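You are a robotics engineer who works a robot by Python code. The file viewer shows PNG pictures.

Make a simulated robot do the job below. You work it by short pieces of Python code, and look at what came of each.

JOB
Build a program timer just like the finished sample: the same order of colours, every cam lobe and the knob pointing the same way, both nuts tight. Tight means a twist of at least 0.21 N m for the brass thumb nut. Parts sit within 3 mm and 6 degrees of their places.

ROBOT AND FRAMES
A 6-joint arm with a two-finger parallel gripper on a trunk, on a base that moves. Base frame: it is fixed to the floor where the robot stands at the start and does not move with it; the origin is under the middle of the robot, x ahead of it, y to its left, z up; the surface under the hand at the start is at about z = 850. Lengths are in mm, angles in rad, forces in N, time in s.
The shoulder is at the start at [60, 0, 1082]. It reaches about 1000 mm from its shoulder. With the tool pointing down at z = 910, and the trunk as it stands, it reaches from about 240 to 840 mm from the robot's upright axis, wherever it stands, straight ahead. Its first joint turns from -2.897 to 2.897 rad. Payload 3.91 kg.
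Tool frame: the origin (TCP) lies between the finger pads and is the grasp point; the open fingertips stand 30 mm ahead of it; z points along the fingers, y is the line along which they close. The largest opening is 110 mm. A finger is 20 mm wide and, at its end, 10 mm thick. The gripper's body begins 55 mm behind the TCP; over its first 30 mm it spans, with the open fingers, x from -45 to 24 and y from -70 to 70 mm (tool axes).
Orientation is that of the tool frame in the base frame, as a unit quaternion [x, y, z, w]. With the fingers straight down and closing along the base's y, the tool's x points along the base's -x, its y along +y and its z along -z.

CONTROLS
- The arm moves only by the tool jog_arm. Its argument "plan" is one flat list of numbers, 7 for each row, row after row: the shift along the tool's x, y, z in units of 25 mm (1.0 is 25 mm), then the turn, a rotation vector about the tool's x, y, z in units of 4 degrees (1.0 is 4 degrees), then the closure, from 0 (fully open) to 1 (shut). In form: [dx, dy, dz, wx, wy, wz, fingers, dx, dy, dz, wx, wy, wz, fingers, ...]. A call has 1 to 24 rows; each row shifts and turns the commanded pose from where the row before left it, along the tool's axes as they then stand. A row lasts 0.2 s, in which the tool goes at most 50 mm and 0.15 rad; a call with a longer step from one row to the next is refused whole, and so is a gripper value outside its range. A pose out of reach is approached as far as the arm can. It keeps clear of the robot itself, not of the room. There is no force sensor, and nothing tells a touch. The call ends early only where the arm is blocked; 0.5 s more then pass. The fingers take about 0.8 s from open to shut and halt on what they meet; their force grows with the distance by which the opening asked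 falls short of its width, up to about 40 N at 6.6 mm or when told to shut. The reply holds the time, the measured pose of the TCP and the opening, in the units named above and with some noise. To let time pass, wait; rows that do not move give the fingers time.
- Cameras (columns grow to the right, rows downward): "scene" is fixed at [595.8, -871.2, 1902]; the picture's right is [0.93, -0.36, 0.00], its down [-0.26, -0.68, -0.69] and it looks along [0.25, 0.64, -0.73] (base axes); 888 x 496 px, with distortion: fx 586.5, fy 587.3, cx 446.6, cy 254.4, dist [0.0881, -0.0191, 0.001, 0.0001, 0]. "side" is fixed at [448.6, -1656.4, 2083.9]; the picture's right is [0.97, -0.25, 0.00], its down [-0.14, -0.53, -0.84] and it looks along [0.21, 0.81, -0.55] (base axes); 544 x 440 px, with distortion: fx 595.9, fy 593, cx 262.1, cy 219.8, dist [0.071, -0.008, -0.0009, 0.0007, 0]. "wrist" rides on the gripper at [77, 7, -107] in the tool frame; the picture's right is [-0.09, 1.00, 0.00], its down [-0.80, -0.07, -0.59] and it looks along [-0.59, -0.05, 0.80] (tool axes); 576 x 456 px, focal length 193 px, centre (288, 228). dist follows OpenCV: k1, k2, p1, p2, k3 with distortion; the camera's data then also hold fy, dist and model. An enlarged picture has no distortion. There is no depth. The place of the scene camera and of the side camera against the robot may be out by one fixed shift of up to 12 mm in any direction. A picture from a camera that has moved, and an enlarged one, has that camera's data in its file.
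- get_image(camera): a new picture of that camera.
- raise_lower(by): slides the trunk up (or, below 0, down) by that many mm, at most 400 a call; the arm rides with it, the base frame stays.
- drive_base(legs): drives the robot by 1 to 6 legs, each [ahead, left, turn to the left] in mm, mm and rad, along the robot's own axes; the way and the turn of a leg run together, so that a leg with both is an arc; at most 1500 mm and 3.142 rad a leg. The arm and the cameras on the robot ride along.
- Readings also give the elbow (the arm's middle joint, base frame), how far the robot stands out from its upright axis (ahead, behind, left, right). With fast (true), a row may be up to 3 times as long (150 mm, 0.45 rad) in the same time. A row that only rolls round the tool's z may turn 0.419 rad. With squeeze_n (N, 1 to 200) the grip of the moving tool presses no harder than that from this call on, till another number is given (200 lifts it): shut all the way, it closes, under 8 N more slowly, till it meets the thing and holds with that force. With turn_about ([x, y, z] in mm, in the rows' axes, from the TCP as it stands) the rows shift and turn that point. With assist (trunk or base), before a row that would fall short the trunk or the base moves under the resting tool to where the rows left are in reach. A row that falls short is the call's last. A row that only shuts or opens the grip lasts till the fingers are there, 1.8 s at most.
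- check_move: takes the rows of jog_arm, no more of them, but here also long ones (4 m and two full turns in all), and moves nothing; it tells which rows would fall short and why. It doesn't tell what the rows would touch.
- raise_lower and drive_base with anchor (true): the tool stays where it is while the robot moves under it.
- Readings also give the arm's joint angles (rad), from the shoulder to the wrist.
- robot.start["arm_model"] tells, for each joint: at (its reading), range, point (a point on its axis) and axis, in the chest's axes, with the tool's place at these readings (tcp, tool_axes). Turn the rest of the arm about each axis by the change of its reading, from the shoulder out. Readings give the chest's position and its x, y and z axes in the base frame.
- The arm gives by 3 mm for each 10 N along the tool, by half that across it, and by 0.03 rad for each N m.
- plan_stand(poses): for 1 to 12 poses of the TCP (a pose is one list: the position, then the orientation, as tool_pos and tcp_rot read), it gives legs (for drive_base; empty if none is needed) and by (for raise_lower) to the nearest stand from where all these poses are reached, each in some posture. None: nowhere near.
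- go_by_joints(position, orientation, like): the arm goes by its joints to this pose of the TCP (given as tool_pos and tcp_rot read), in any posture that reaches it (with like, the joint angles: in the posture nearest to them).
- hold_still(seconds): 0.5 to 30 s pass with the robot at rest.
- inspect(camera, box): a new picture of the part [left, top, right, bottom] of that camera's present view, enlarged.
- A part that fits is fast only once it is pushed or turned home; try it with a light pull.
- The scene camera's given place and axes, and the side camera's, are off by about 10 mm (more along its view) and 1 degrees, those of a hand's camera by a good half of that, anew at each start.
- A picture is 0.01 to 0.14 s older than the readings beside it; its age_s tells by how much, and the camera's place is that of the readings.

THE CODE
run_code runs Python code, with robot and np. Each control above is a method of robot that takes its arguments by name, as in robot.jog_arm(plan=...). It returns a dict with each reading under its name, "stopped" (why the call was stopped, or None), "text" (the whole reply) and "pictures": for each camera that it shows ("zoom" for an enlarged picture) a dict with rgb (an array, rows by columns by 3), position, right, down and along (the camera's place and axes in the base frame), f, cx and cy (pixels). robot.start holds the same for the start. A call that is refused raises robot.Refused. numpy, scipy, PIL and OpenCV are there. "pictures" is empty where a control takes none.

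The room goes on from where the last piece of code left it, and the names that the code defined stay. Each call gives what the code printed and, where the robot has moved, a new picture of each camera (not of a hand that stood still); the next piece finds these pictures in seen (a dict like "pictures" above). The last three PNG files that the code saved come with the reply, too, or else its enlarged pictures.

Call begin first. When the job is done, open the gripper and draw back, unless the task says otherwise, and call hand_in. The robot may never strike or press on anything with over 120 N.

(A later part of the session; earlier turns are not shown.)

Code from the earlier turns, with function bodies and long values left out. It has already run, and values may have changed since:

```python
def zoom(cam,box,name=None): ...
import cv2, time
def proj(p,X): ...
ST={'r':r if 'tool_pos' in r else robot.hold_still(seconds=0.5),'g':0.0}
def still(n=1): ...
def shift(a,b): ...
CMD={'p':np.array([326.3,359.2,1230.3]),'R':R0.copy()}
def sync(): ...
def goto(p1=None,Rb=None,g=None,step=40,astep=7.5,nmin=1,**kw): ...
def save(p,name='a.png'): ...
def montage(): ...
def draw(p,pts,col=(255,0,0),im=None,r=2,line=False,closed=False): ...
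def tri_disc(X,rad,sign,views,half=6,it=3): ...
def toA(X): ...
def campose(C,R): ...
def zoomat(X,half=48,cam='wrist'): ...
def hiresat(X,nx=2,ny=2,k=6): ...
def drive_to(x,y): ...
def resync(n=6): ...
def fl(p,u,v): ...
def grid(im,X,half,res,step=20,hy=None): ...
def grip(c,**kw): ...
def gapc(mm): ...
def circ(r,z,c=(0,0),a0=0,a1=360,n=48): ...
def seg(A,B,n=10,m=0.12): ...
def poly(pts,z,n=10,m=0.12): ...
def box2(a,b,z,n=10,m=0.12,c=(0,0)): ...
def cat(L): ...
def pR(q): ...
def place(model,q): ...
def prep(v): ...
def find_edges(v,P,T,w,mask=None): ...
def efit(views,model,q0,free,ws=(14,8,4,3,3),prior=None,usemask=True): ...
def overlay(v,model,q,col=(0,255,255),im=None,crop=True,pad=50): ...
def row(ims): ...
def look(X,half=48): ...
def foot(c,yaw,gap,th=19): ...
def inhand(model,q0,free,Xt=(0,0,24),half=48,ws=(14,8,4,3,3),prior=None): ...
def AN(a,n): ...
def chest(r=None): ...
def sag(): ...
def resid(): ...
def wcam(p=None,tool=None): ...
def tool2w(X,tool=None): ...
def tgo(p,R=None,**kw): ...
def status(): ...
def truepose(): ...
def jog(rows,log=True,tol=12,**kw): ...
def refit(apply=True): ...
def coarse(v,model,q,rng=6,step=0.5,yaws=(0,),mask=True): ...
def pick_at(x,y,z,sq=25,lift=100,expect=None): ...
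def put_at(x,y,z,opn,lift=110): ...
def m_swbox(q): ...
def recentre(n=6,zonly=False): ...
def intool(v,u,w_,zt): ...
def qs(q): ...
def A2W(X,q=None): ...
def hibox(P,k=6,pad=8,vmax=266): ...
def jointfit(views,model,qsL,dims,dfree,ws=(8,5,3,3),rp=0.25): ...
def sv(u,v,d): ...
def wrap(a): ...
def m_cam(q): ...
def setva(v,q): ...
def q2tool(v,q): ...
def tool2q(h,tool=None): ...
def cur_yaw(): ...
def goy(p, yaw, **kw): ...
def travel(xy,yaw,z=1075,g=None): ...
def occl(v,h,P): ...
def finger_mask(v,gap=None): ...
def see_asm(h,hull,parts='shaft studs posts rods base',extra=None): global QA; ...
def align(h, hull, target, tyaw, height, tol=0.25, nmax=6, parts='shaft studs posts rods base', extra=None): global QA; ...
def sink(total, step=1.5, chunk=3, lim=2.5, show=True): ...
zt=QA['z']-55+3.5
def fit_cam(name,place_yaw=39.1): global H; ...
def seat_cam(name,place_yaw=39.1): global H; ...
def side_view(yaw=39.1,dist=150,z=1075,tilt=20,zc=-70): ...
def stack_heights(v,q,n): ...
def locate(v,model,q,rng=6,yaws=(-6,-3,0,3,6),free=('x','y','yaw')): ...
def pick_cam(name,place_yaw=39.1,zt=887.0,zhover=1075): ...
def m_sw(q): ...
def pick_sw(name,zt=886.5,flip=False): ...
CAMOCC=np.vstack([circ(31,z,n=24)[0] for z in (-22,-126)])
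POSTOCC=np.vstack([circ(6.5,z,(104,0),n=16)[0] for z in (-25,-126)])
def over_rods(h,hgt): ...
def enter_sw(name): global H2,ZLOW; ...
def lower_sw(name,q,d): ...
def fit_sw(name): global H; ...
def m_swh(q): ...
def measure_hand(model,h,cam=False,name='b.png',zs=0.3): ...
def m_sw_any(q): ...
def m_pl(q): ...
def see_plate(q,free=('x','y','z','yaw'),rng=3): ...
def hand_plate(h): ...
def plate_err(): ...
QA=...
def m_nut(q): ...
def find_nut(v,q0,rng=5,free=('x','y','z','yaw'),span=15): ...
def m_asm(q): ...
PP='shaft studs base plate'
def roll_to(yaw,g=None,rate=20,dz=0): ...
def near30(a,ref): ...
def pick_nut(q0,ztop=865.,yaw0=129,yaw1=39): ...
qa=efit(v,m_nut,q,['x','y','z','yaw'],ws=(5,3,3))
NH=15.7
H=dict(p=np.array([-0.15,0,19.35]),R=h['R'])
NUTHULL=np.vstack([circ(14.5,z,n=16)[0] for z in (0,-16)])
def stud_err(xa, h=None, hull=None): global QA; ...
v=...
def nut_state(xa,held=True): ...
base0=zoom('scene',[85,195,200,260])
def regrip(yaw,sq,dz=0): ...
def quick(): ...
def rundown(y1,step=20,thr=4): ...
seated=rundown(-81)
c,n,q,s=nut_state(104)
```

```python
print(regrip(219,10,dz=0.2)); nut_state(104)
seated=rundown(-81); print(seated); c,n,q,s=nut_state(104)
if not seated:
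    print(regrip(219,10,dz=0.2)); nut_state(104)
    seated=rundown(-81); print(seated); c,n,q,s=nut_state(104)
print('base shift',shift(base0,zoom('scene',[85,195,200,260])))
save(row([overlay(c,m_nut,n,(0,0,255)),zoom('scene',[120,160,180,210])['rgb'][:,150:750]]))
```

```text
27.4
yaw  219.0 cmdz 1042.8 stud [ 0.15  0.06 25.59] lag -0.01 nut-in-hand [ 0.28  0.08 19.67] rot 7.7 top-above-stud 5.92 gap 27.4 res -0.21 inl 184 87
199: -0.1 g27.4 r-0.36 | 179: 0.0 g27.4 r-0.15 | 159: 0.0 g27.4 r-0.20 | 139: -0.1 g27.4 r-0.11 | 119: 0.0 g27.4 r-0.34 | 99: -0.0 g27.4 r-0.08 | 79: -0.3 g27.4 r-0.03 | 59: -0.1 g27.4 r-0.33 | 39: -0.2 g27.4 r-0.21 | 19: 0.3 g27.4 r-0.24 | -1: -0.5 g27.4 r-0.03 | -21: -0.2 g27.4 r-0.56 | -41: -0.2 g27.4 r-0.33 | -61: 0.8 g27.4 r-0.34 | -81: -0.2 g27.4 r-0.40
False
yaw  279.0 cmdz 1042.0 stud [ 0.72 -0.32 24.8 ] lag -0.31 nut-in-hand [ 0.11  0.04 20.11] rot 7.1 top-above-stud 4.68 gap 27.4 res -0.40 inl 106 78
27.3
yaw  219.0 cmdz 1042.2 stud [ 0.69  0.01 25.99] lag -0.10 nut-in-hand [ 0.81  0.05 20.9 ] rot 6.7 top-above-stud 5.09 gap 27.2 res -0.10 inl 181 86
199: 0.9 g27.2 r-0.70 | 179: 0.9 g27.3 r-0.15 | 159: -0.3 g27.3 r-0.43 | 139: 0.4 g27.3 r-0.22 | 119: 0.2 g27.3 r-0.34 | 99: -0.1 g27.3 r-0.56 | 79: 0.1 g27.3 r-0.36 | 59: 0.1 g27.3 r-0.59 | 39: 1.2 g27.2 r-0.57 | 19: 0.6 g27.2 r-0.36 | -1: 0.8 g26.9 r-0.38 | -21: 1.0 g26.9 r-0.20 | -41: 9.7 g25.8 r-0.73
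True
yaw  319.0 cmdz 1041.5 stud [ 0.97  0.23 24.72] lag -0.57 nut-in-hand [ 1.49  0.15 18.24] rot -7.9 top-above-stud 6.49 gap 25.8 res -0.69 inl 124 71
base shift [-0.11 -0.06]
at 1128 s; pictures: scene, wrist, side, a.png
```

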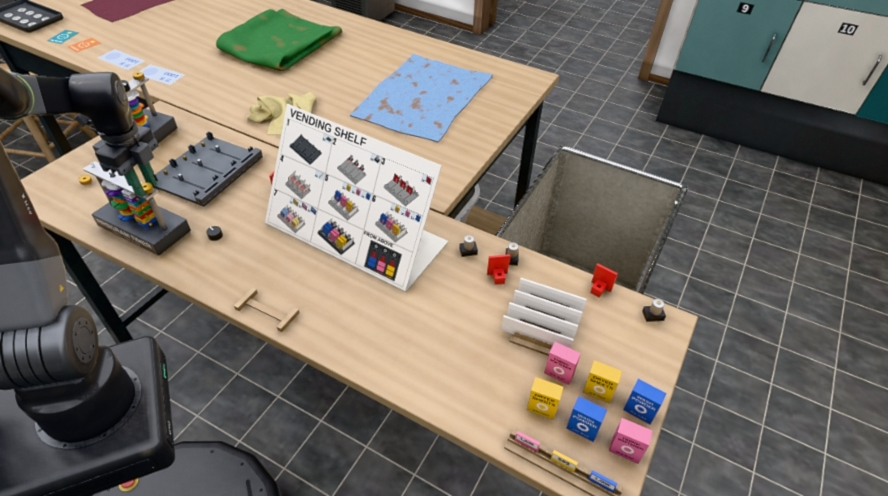

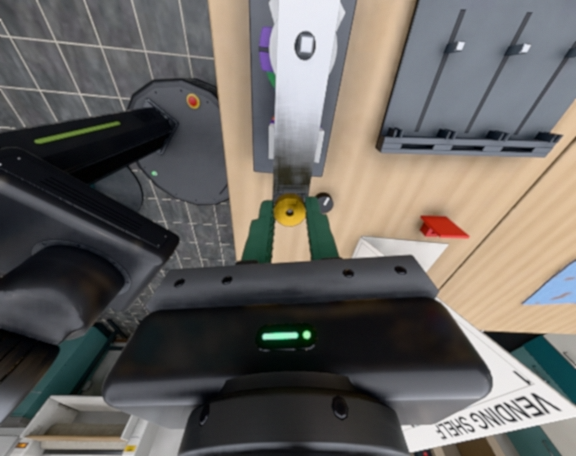

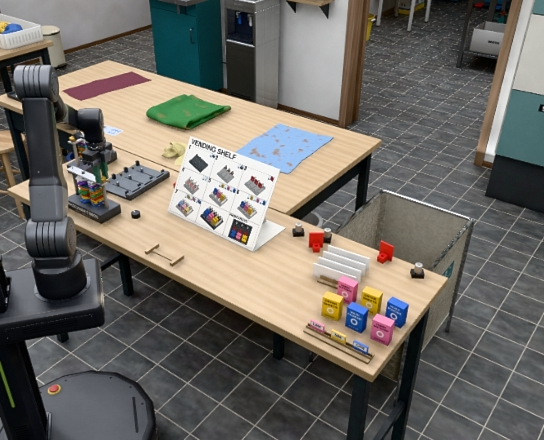

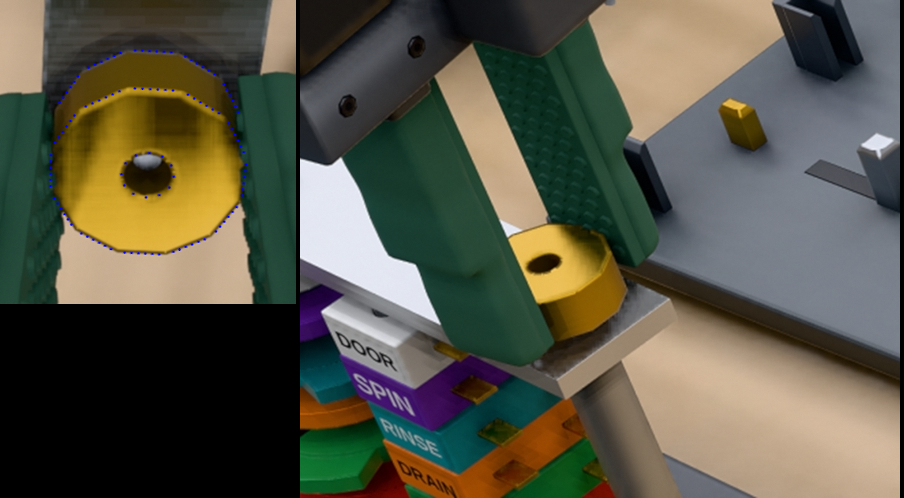

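```python
def lagrow(xa,held):
    still(); v,q,s,sw=stud_err(xa,H,NUTHULL); rot,hz,c,n=quick()
    return [cur_yaw(),-50.9-q['yaw'],resid()[1][2],(n['yaw']+(-50.9-q['yaw']))%30,rot,ST['r']['finger_gap'],s[0],s[1],s[2]-hz[2]]
grip(gapc(37)); roll_to(80,rate=22); roll_to(70,rate=5); a=lagrow(104,False); print(np.array(a))
y0=near30(a[3],60); print('start',y0); ys=y0-np.arange(0,41,5.)
roll_to(y0+8,rate=5); B=[]
for y in ys: roll_to(y,rate=2.5); B.append(lagrow(104,False))
B=np.array(B); print(B)
roll_to(y0+8,rate=10); roll_to(y0,rate=2.5); print(grip(1,squeeze_n=25)); T1=[lagrow(104,True)]
for y in ys[1:]:
    roll_to(y,rate=2.5); T1.append(lagrow(104,True))
    if T1[-1][1]-B[:,1].mean()>1.0: break
T1=np.array(T1); print(T1); print('base shift',shift(base0,zoom('scene',[85,195,200,260])))
save(zoom('scene',[120,160,180,210])['rgb'][:,150:750])
```

```text
[70.   -0.08 -0.36 10.13  0.22 36.6   0.2  -0.04  4.41]
start 70.13375732382954
[[ 70.13  -0.3   -0.5   10.1    0.27  36.6    0.23  -0.61   4.48]
 [ 65.13  -0.23  -0.46   9.97   5.07  36.6   -0.17  -0.01   4.19]
 [ 60.13  -0.14  -0.29  10.54  10.55  36.6   -0.02  -0.35   4.34]
 [ 55.13  -0.12  -0.36  10.44 -14.58  36.6   -0.25  -0.01   4.38]
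 [ 50.13  -0.13  -0.23  10.59  -9.41  36.6    0.37  -0.68   4.39]
 [ 45.13  -0.3   -0.36  10.55  -4.28  36.6   -0.08  -0.35   3.86]
 [ 40.13  -0.28  -0.4   10.19   0.33  36.6   -0.34  -0.23   6.66]
 [ 35.13  -0.21  -0.33  10.47   5.55  36.6   -0.28  -0.45   6.9 ]
 [ 30.13  -0.1   -0.23  10.5   10.47  36.6   -0.46  -0.23   6.95]]
27.3
[[70.13 -0.19 -0.5  10.73  0.79 27.3  -0.29  0.26  4.29]
 [65.13 -0.12 -0.46  5.85  0.84 27.3  -0.28  0.25  4.28]
 [60.13  0.05 -0.23  1.06  0.87 27.3  -0.24  0.2   4.33]
 [55.13 -0.02 -0.36 26.    0.89 27.3  -0.25  0.2   4.25]
 [50.13 -0.18 -0.34 20.75  0.8  27.3  -0.24  0.11  4.37]
 [45.13 -0.15 -0.47 15.82  0.83 27.3  -0.21  0.01  4.27]
 [40.13  0.01 -0.26 10.83  0.69 27.3  -0.24  0.03  4.  ]
 [35.13 -0.12 -0.44  6.26  1.25 27.3  -0.24  0.07  6.84]
 [30.13 -0.01 -0.48  1.17  1.05 27.3  -0.23  0.12  6.81]]
base shift [-0.59  0.27]
at 1159 s; pictures: scene, wrist, side, a.png
```

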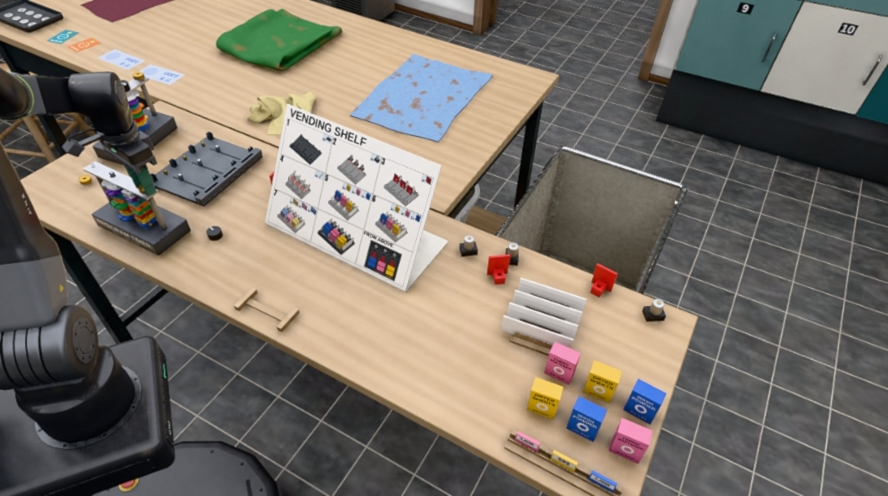

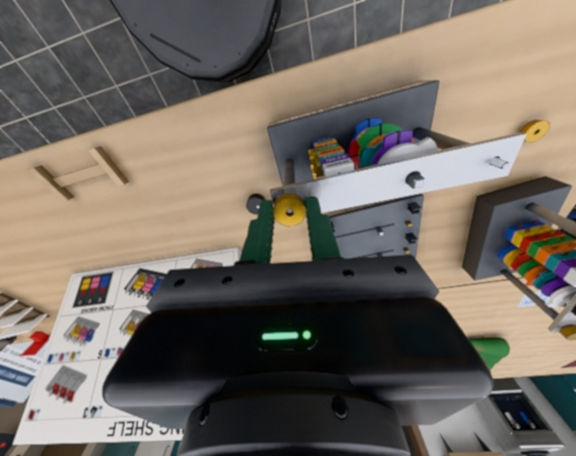

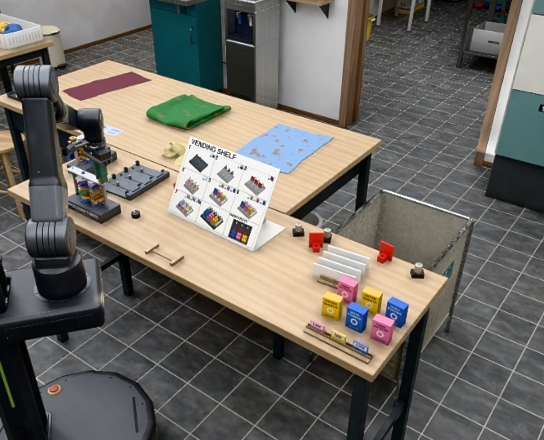

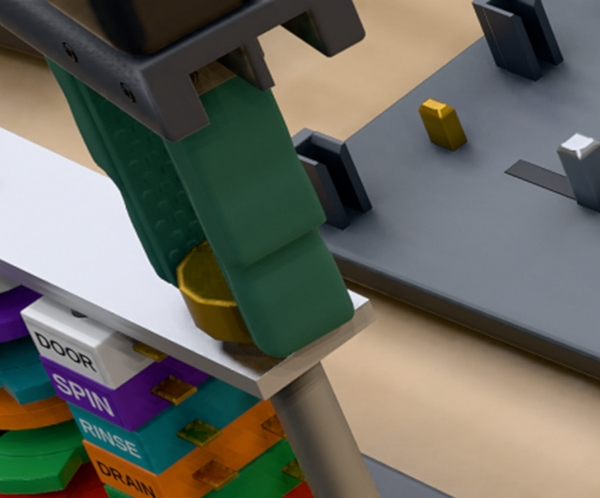

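```python
def turn_watch(xa,y1,step=10,base=-0.2,lim=0.75,slip=4):
    y=cur_yaw(); y=y+360 if y<-125 else y; T=[]; r0=quick()[0]
    while y>y1+1e-6:
        d=min(step,y-y1); y-=d; roll_to(y,rate=4,dz=-d/720); T.append(lagrow(xa,True))
        if T[-1][1]-base>lim or (T[-1][4]-r0+5)%30-5>slip: print(np.array(T)); return True
    print(np.array(T)); return False
done=turn_watch(104,-80); print(done)
save(zoom('scene',[120,160,180,210])['rgb'][:,150:750])
```

```text
[[ 20.13  -0.01  -0.44  20.87   0.74  27.3   -0.24   0.15   6.82]
 [ 10.13  -0.06  -0.26  10.76   0.69  27.3   -0.23   0.24   6.84]
 [  0.13  -0.39  -0.71   1.12   1.37  27.3   -0.19   0.21   6.67]
 [ -9.87   0.05  -0.23  21.31   1.12  27.3   -0.16   0.16   6.54]
 [-19.87   0.13  -0.17  11.37   1.1   27.3    0.52   0.48   3.57]
 [-29.87   0.09  -0.04   1.44   1.22  27.3   -0.13   0.14   6.61]
 [-39.87   0.02  -0.12  21.59   1.44  27.3   -0.1    0.11   6.57]
 [-49.87   0.05  -0.19  11.5    1.31  27.3   -0.09   0.1    6.51]
 [-59.87  -0.09  -0.39   1.24   1.2   27.3   -0.08   0.11   6.43]
 [-69.87  -0.41  -0.76  20.97   1.25  27.3   -0.04  -0.05   6.5 ]
 [-79.87  -0.29  -0.57  11.5    1.65  27.3    0.54  -0.34   6.13]
 [-80.    -0.16  -0.43  11.5    1.66  27.3    0.55  -0.34   6.14]]
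False
at 1175 s; pictures: scene, wrist, side, a.png
```

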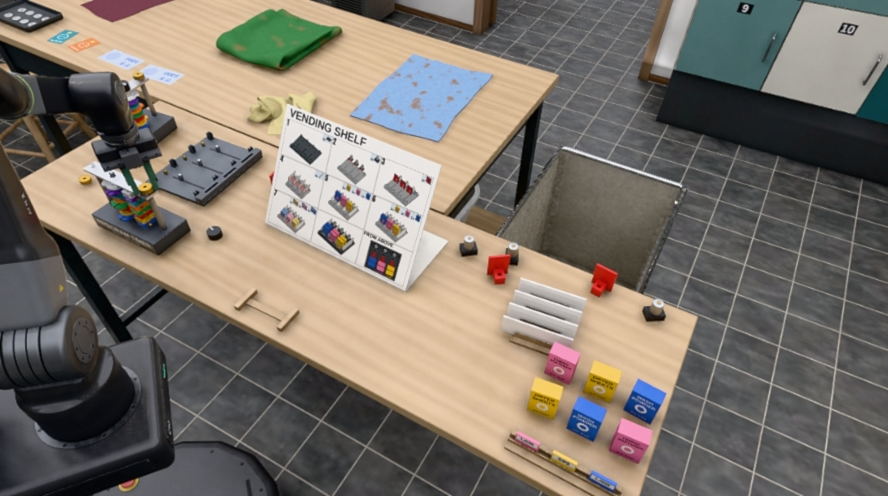

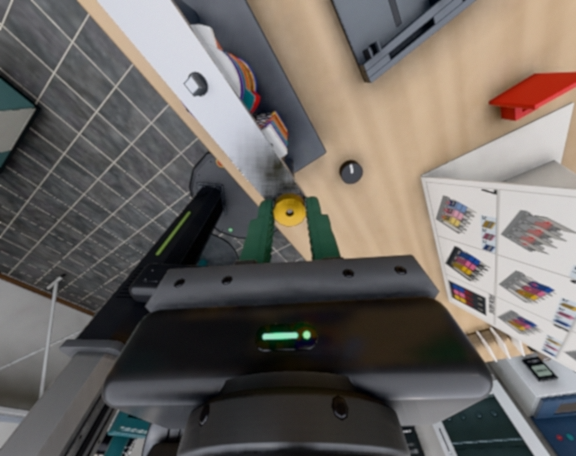

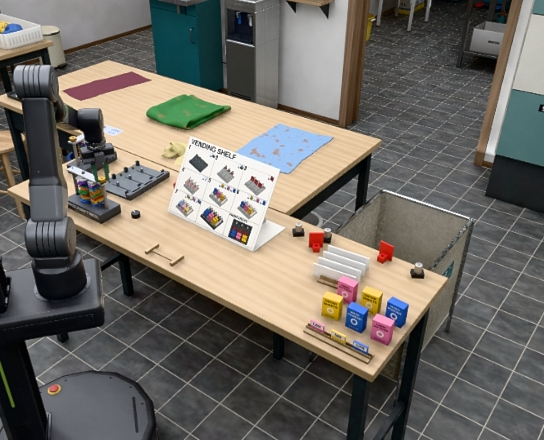

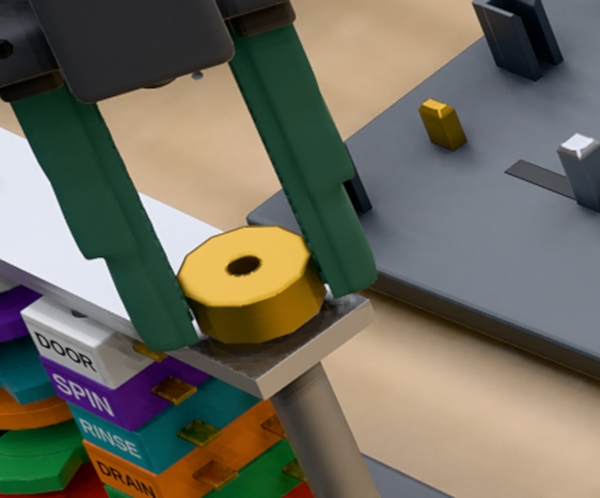

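```python
print(regrip(221.5,25,dz=0.0)); print(np.array(lagrow(104,True)))
done=turn_watch(104,-78.5,step=15); print(done)
save(zoom('scene',[120,160,180,210])['rgb'][:,150:750])
```

```text
26.0
[-138.5    -0.03   -0.28   11.64    0.17   25.9     0.31   -0.11    3.84]
[[-153.5    -0.03   -0.37    2.89    6.42   25.4    -0.65    0.      3.9 ]]
True
at 1183 s; pictures: scene, wrist, side, a.png
```

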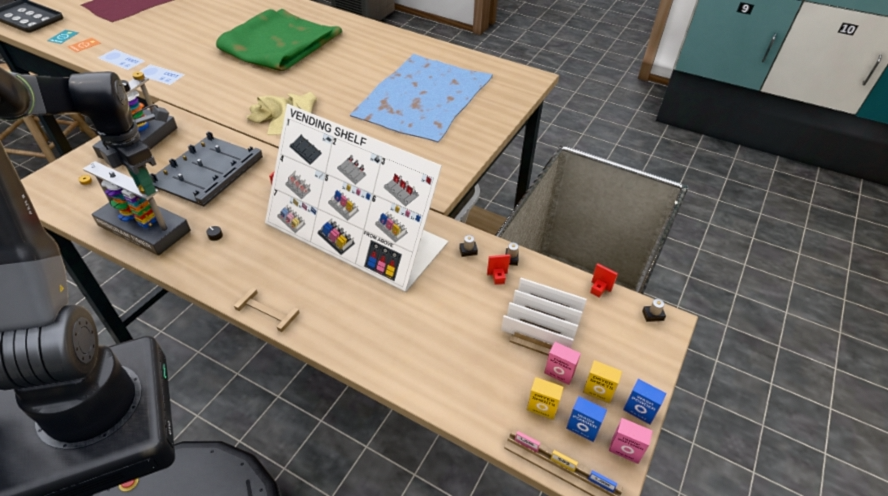

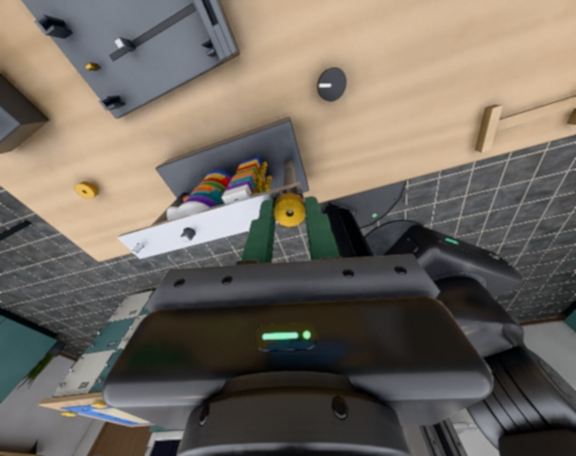

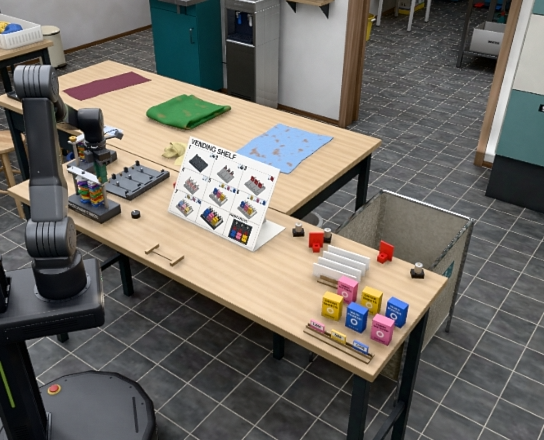

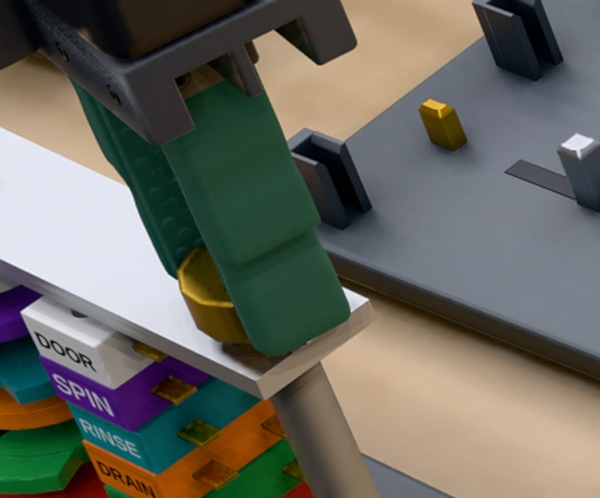

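```python
done=turn_watch(104,-78.5,step=15,slip=7); print(done)
save(zoom('scene',[120,160,180,210])['rgb'][:,150:750])
```

```text
[[-168.5    -0.12   -0.25   17.88    6.5    25.4    -0.37   -0.24    3.13]
 [ 176.5    -0.21   -0.4     2.59    6.31   25.4    -0.37   -0.16    2.96]
 [ 161.5     0.2    -0.14   17.94    6.24   25.4    -1.93   -0.32    7.53]
 [ 146.5    -0.1    -0.47    3.04    6.63   25.4    -1.5    -0.26    6.36]
 [ 131.5     0.08   -0.17   18.22    6.64   25.4    -1.53   -0.06    6.31]
 [ 116.5    -0.09   -0.35    3.24    6.82   25.4    -0.92    0.06    6.09]
 [ 101.5    -0.05   -0.22   18.73    7.27   25.4    -1.44    0.33    6.31]
 [  86.5    -0.15   -0.31    3.66    7.31   25.4    -0.35   -0.03    5.41]
 [  71.5     0.27   -0.14   19.05    7.28   25.4    -0.49    0.34    3.1 ]
 [  56.5     0.31   -0.04    4.2     7.39   25.4    -0.71   -0.37    3.9 ]
 [  41.5     0.21   -0.28   19.45    7.75   25.4    -0.71    0.02    3.61]
 [  26.5     0.58   -0.01    5.68    8.6    25.4    -0.7     0.06    6.52]]
True
at 1202 s; pictures: scene, wrist, side, a.png
```

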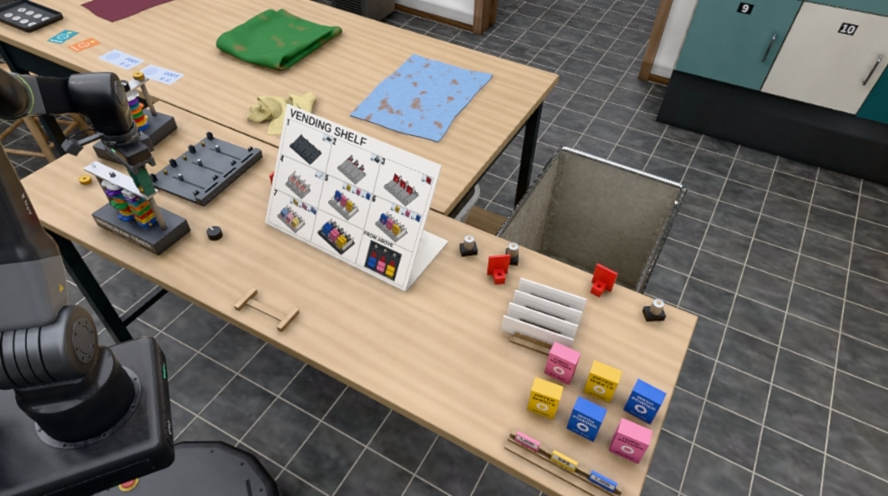

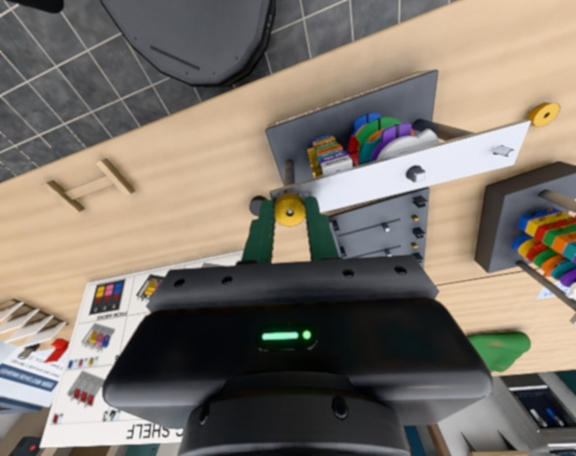

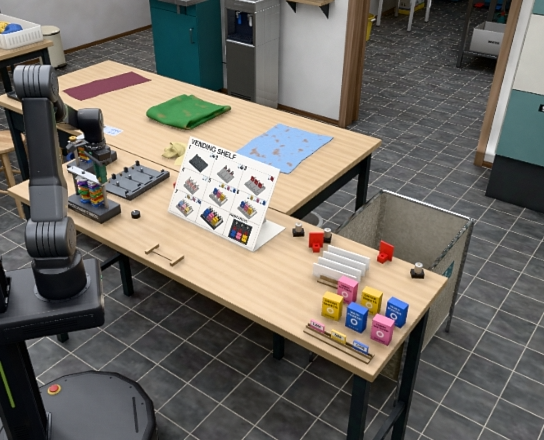

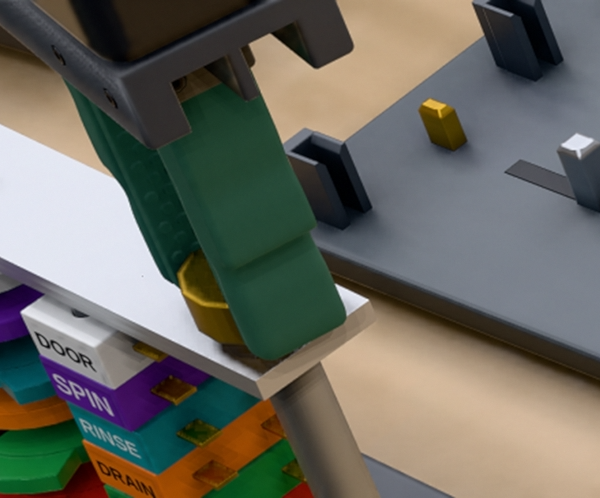

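```python
def crop(p,b): return dict(rgb=p['rgb'][b[1]:b[3],b[0]:b[2]])
def base_move():
    z=zoom('scene',[85,195,200,260]); return shift(crop(base0,(40,120,260,330)),crop(z,(40,120,260,330))),shift(crop(base0,(560,250,840,470)),crop(z,(560,250,840,470)))
print(base_move())
done=turn_watch(104,-3.5,step=5,lim=1.15,slip=5); print(done,base_move())
save(zoom('scene',[120,160,180,210])['rgb'][:,150:750])
```

```text
(array([-0.36, -0.05], dtype=float32), array([-0.79,  0.18], dtype=float32))
[[21.5   0.67  0.06 29.57  7.39 25.4  -0.66  0.07  6.01]
 [16.5   0.4  -0.4  25.02  8.13 25.4  -0.7   0.06  6.12]
 [11.5   0.65 -0.02 20.01  7.86 25.4  -0.71  0.13  4.74]
 [ 6.5   0.76  0.04 15.36  8.1  25.4  -0.66  0.16  4.59]
 [ 1.5   0.72  0.1  10.3   8.08 25.4  -0.62  0.18  4.49]
 [-3.5   0.36 -0.4   4.27  7.41 25.4  -0.54  0.18  3.31]]
False (array([-0.32, -0.08], dtype=float32), array([-0.69,  0.29], dtype=float32))
at 1210 s; pictures: scene, wrist, side, a.png
```

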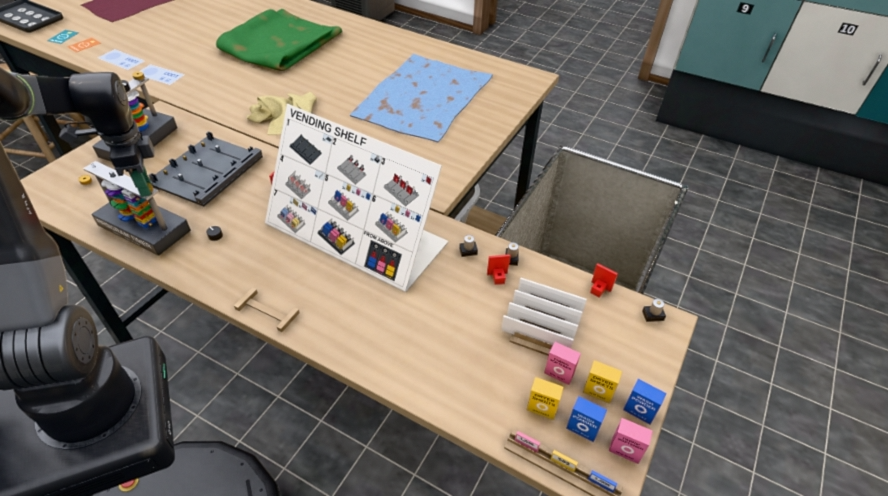

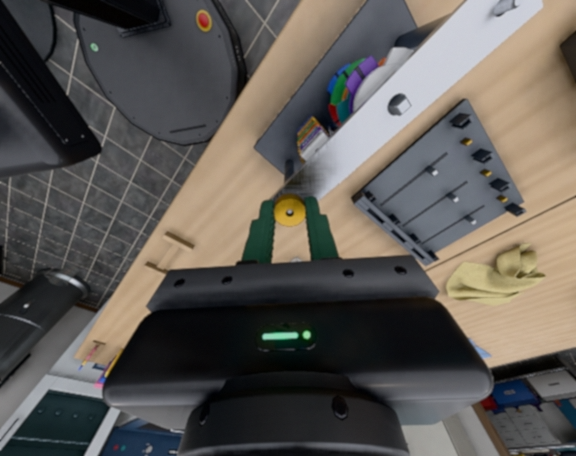

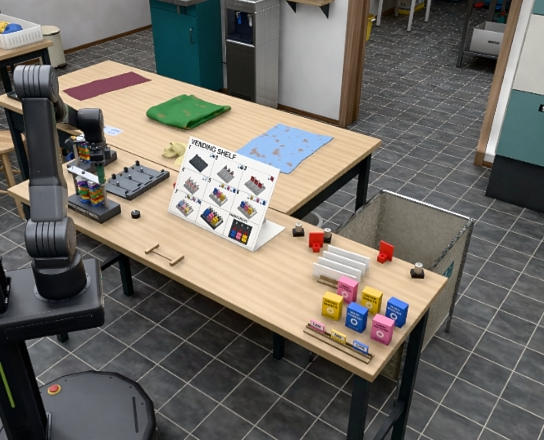

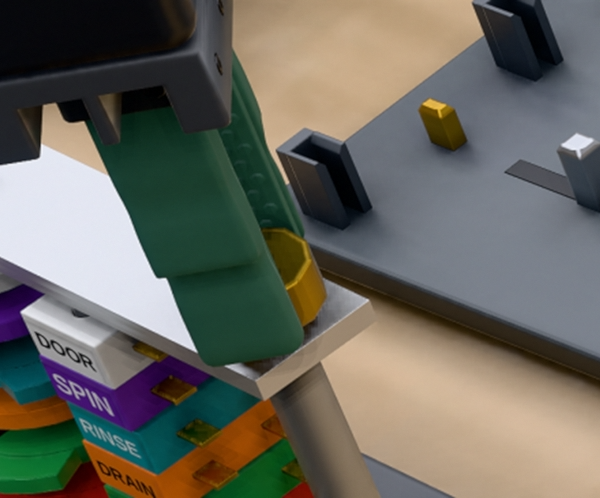

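```python
PLOCC=np.array([[x,y,z] for x in (-77,120) for y in (-17,17) for z in (-11,-18)])
def base_yaw():
    qq={**QA,'parts':'base'}; v=hibox(place(m_asm,qq)[0]); m=occl(v,H,NUTHULL).astype(np.uint8)
    for E in (PLOCC,CAMOCC,np.array([[x,y,z] for x in (34,77) for y in (-22,22) for z in (-126,-22)]),POSTOCC,POSTOCC-[164,0,0]): cv2.fillConvexPoly(m,cv2.convexHull(proj(v,A2W(E)).astype(np.int32)),1)
    v['mask']=m>0; q=coarse(v,m_asm,qq,rng=2,step=.25,yaws=(-.5,0,.5)); q=efit(v,m_asm,q,['x','y','z','yaw'],ws=(6,4,3,3)); return -50.9-q['yaw'],q['inl']
def watch2(y1,step=10,slip=6,lim=None):
    y=cur_yaw(); y=y+360 if y<-125 else y; T=[]; r0=quick()[0]
    while y>y1+1e-6:
        d=min(step,y-y1); y-=d; roll_to(y,rate=3); still(); rot=quick()[0]; T.append([y,*base_yaw(),resid()[1][2],rot,ST['r']['finger_gap']])
        if (rot-r0+5)%30-5>slip or (lim and T[-1][1]>lim): break
    print(np.array(T)); return T
print(base_yaw(),resid()[1][2]); T=watch2(-75,10,lim=1.0)
a=base_yaw(); ra=resid()[1][2]; grip(gapc(37)); still(); b=base_yaw(); print('spring back',a,b,ra,resid()[1][2],base_move())
save(zoom('scene',[120,160,180,210])['rgb'][:,150:750])
```

```text
(np.float64(-0.0908356293646051), 42) -0.3985075856890142
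[[ -13.5    -0.03   37.     -0.28    7.64   25.4 ]
 [ -23.5  -452.15   96.     -0.04    8.55   25.4 ]
 [ -33.5     0.33   34.      0.15    8.54   25.4 ]
 [ -43.5     0.46   44.      0.07    8.97   25.4 ]
 [ -53.5     0.23   44.      0.01    8.85   25.4 ]
 [ -63.5     0.39   33.      0.06    9.14   25.4 ]
 [ -73.5     0.12   11.     -0.08    9.83   25.4 ]
 [ -75.     52.76   96.      0.11    9.53   25.4 ]]
spring back (np.float64(13.80733320138632), 96) (np.float64(-0.1833660757895217), 16) 0.11432727483905257 -0.36786278270976086 (array([-0.31, -0.1 ], dtype=float32), array([-0.72,  0.17], dtype=float32))
at 1223 s; pictures: scene, wrist, side, a.png
```

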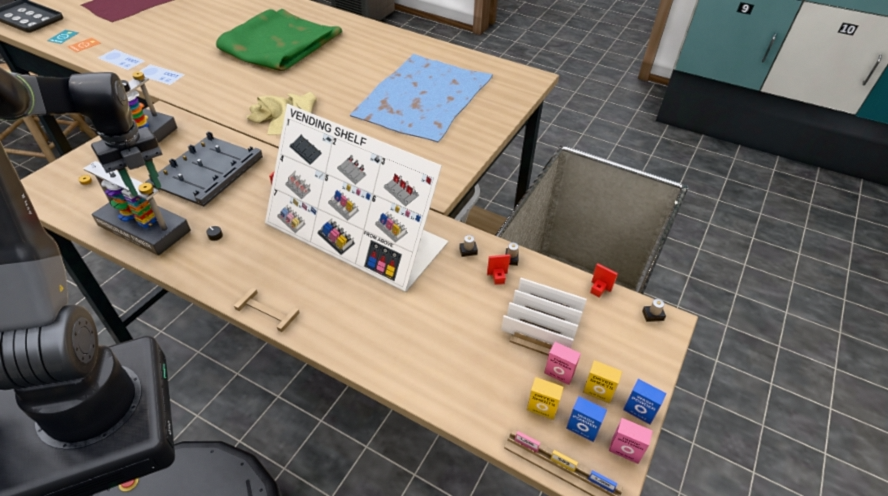

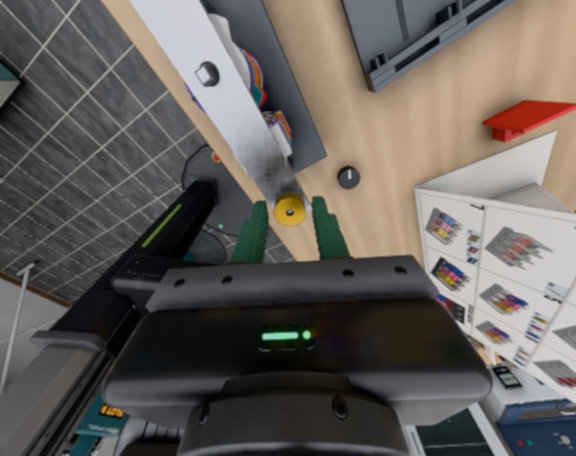

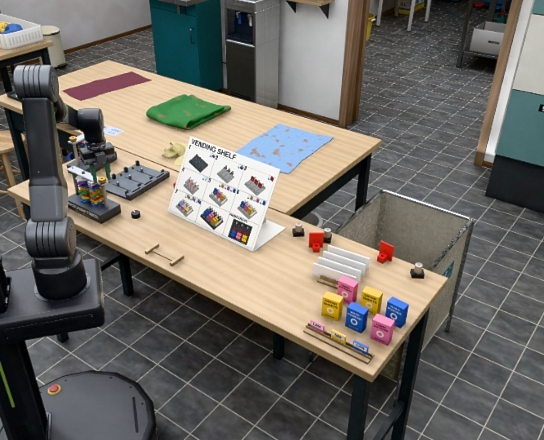

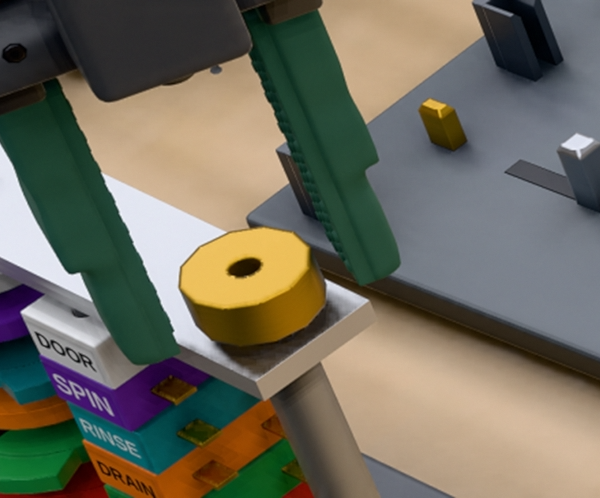

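```python
def springback(xa):
    still(); A=[stud_err(xa,H,NUTHULL)[1]['yaw'] for _ in range(2)]; ra=resid()[1][2]
    grip(gapc(37)); still(); B=[stud_err(xa,H,NUTHULL)[1]['yaw'] for _ in range(2)]; rb=resid()[1][2]
    d=np.mean(B)-np.mean(A); print('spring back',np.array(A),np.array(B),'deg',round(d,2),'-> Nm',round(np.radians(d)/0.03,2),'| readings',round(ra-rb,2)); return np.radians(d)/0.03
roll_to(115,rate=22); roll_to(107,rate=4); print(grip(1,squeeze_n=30)); print(np.array(lagrow(104,True)))
done=turn_watch(104,67,step=10,base=0.2,lim=1.0,slip=8)
springback(104); print(base_move())
save(zoom('scene',[120,160,180,210])['rgb'][:,150:750])
```

```text
25.1
[107.    -0.06  -0.33  25.07   8.13  25.1   -0.93  -0.14   7.02]
[[ 97.     0.34  -0.03  16.89   9.55  25.6   -1.02   0.01   6.92]
 [ 87.     0.42   0.25   7.67  10.24  25.6   -1.04  -0.2    7.42]
 [ 77.     0.81   0.34  28.38  10.58  25.7   -0.97   0.05   7.27]
 [ 67.     1.05   0.16  27.26 -10.8   26.6   -0.02   0.29   3.31]]
spring back [-51.79 -51.78] [-51.58 -51.59] deg 0.2 -> Nm 0.12 | readings 0.25
(array([-0.57, -0.13], dtype=float32), array([-1.6 ,  0.71], dtype=float32))
at 1235 s; pictures: scene, wrist, side, a.png
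```

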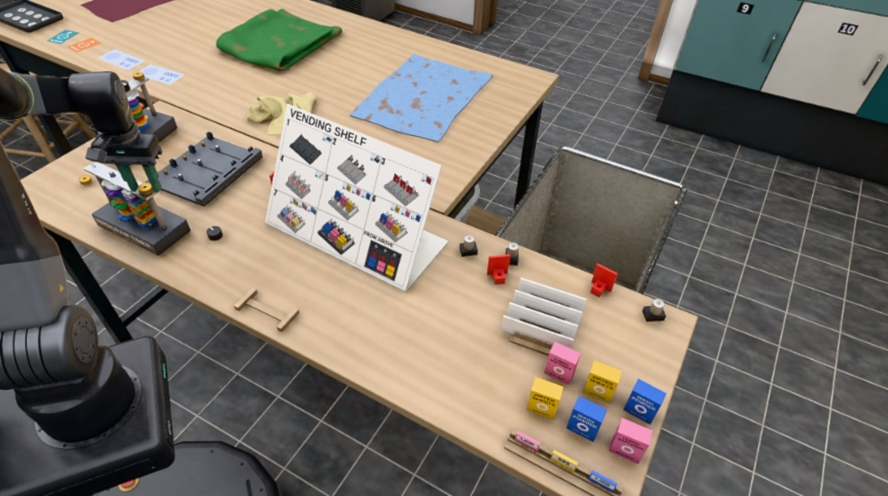

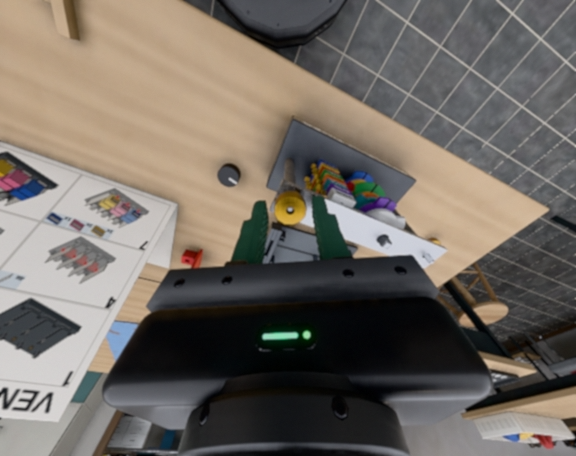

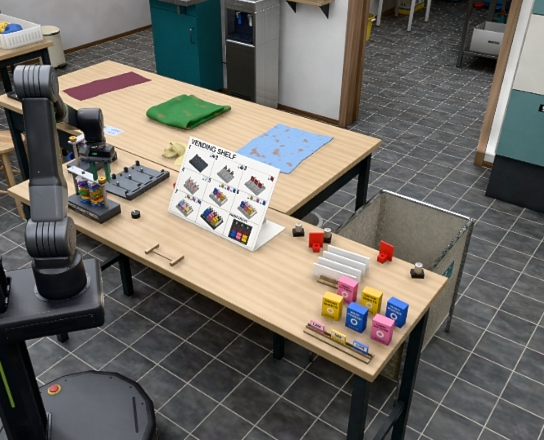

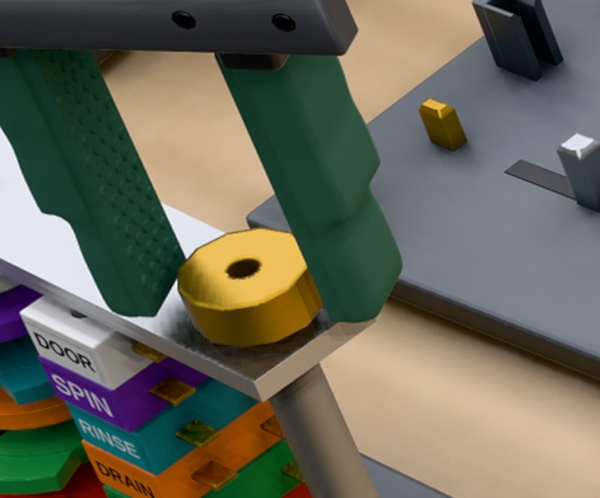

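```python
roll_to(79.5+4,rate=8); roll_to(79.5,rate=2); print(grip(1,squeeze_n=35)); print(np.array(lagrow(104,True)))
for y in (78,76.5,75):
    roll_to(y,rate=1.5); print(np.array(lagrow(104,True)))
springback(104); print(np.array(lagrow(104,False)),base_move())
save(zoom('scene',[120,160,180,210])['rgb'][:,150:750])
```

```text
25.2
[79.5   0.08 -0.37 26.67  7.08 25.2  -0.26  0.11  4.51]
[78.    0.47 -0.09 26.89  8.41 25.2  -0.11  0.19  4.96]
[76.5   0.57  0.1  25.52  8.45 25.2   0.02  0.2   4.66]
[75.    1.18  0.21 24.98  8.79 25.2   0.04  0.37  5.38]
spring back [-51.9 -51.9] [-51.34 -51.35] deg 0.56 -> Nm 0.32 | readings 0.41
[75.    0.45 -0.37 24.88  9.42 37.5   0.93  0.3   5.44] (array([-0.72,  0.24], dtype=float32), array([-1.52,  1.05], dtype=float32))
at 1244 s; pictures: scene, wrist, side, a.png
```

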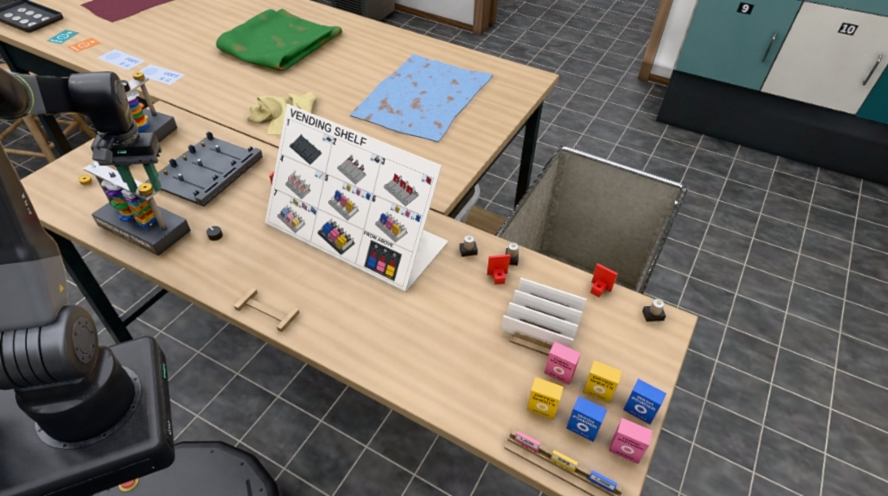

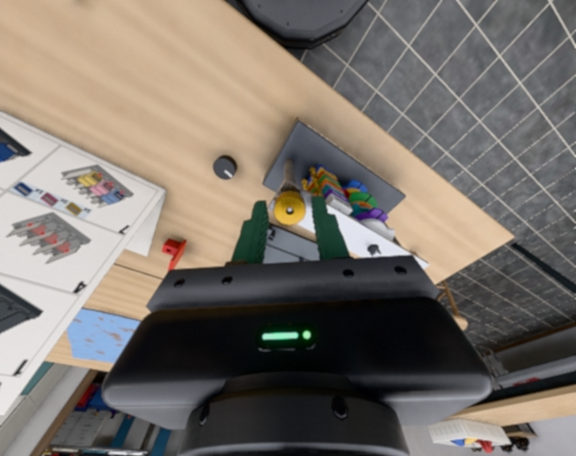

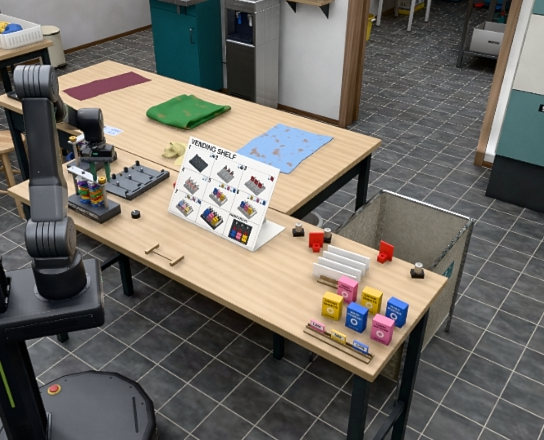

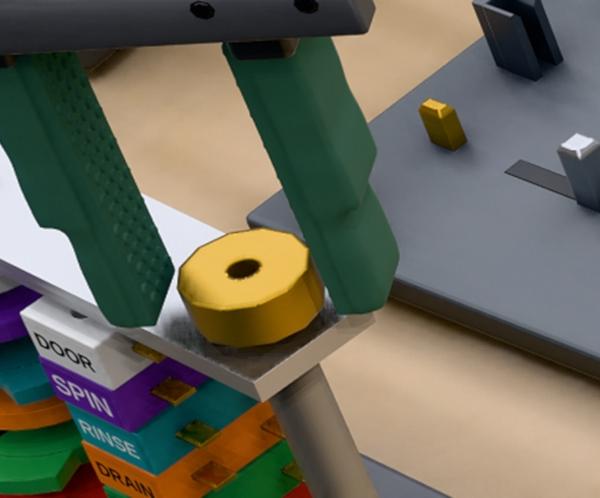

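```python
roll_to(81,rate=4); roll_to(77.5,rate=2); print(grip(1,squeeze_n=40)); print(np.array(lagrow(104,True)))
for y in (70,62,55):
    roll_to(y,rate=2.5); a=lagrow(104,True); print(np.array(a))
    if not 5<a[4]<13: break
springback(104); print(np.array(lagrow(104,False)),base_move())
a=zoom('scene',[120,160,180,210])['rgb'][:,150:750]
goto([*CMD['p'][:2],1085],step=15); recentre(6)
N1=dict(x=207.2,y=602.5,yaw=0)
travel([N1['x'],N1['y']],39,1085,g=gapc(42)); goto([N1['x'],N1['y'],960]); still()
save(row([a,look([N1['x'],N1['y'],860],72)['rgb']]))
```

```text
24.8
[77.5   0.24 -0.25 24.21  6.47 24.8   0.36  0.27  4.44]
[70.    1.37  0.37 22.42 11.05 25.    0.48  0.55  3.19]
[62.    1.16  0.26 13.45 10.29 25.1   0.4   0.25  3.49]
[55.    1.08  0.03  6.69 10.61 25.1   0.42  0.2   3.25]
spring back [-51.74 -51.75] [-51.65 -51.64] deg 0.1 -> Nm 0.06 | readings -0.0
[55.    0.75 -0.08  6.59 10.84 37.4   0.39 -0.59  5.41] (array([-0.73,  0.24], dtype=float32), array([-1.63,  1.06], dtype=float32))
recentre [-0.51  0.29 -1.4 ]
at 1261 s; pictures: scene, wrist, side, a.png
```

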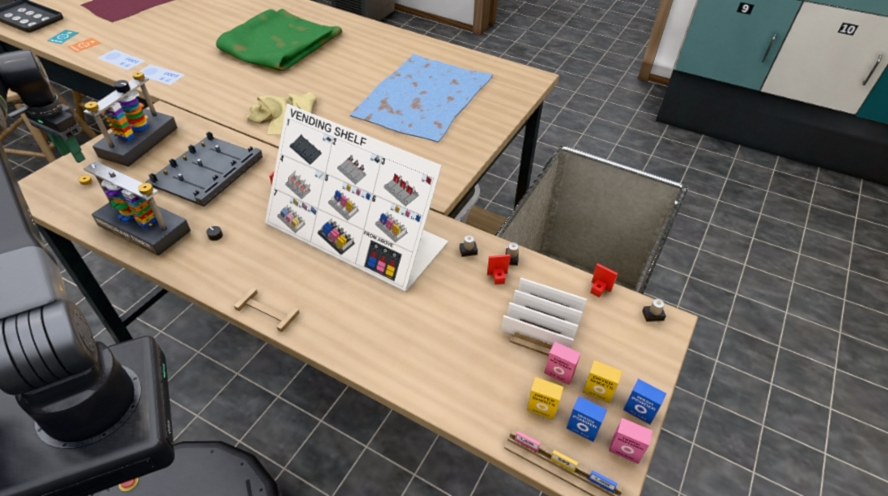

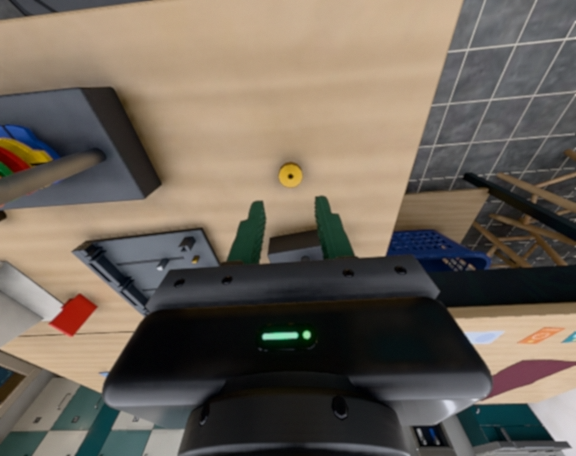

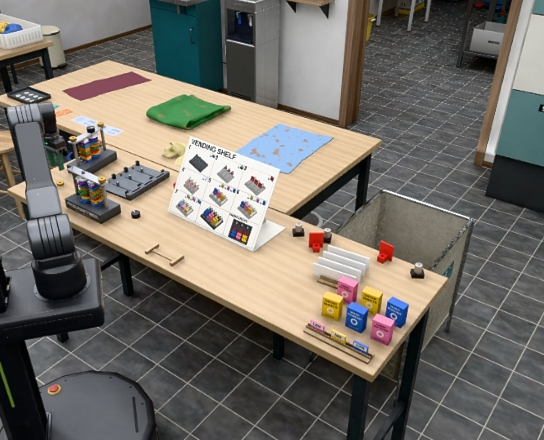

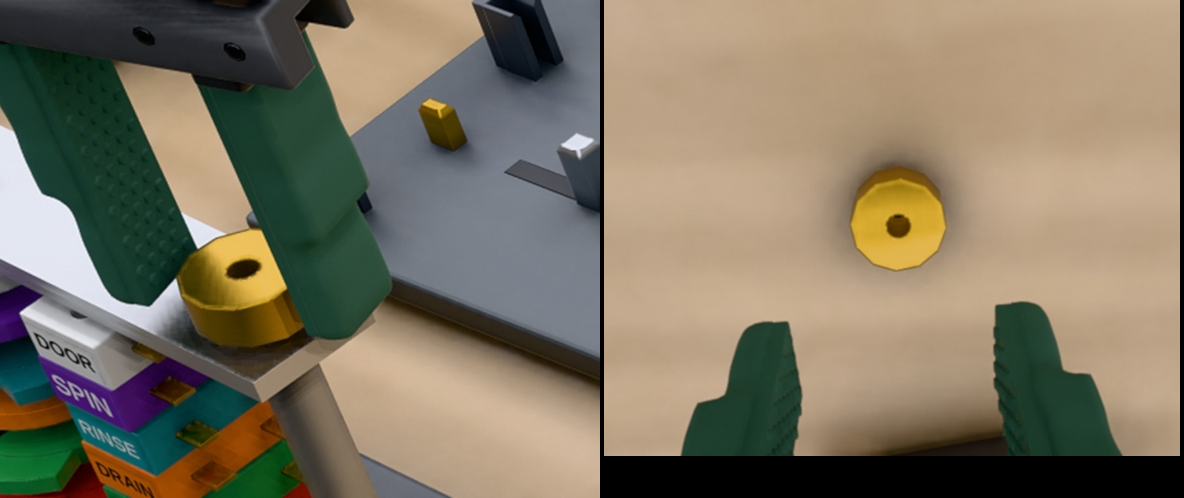

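```python
h=pick_nut(N1,ztop=865.7,yaw0=99,yaw1=9)
v=look(tool2w(h['p'])[0]); qa=find_nut(v,tool2q(h),2); hp=q2tool(v,qa)['p']; print(qs(qa),hp)
zt=hp[2]+hp[0]*1.6; print('z if on axis',zt)
H=dict(p=np.array([0,0.,zt]),R=q2tool(v,qa)['R'])
T=A2W([-60,0,NH+4+H['p'][2]]); travel(T,39,1090); goto(T,step=10); still()
v,q=see_asm(H,NUTHULL,PP); print(qs(q)); save(overlay(v,m_asm,q,(255,0,0),pad=15))
```

```text
hover x=206.32 y=602.52 yaw=16.86 z=860.49 va=-94.86 med=0.47 inl=100.00 n=108.00
Traceback (most recent call last):
  File "code93", line 2, in <module>
    h=pick_nut(N1,ztop=865.7,yaw0=99,yaw1=9)
  File "code76", line 8, in pick_nut
    assert q['inl']>65 and abs(q['z']-ztop)<5
           ^^^^^^^^^^^^^^^^^^^^^^^^^^^^^^^^^^
AssertionError
at 1266 s; pictures: scene, wrist, side, 3446_zoom.png
```

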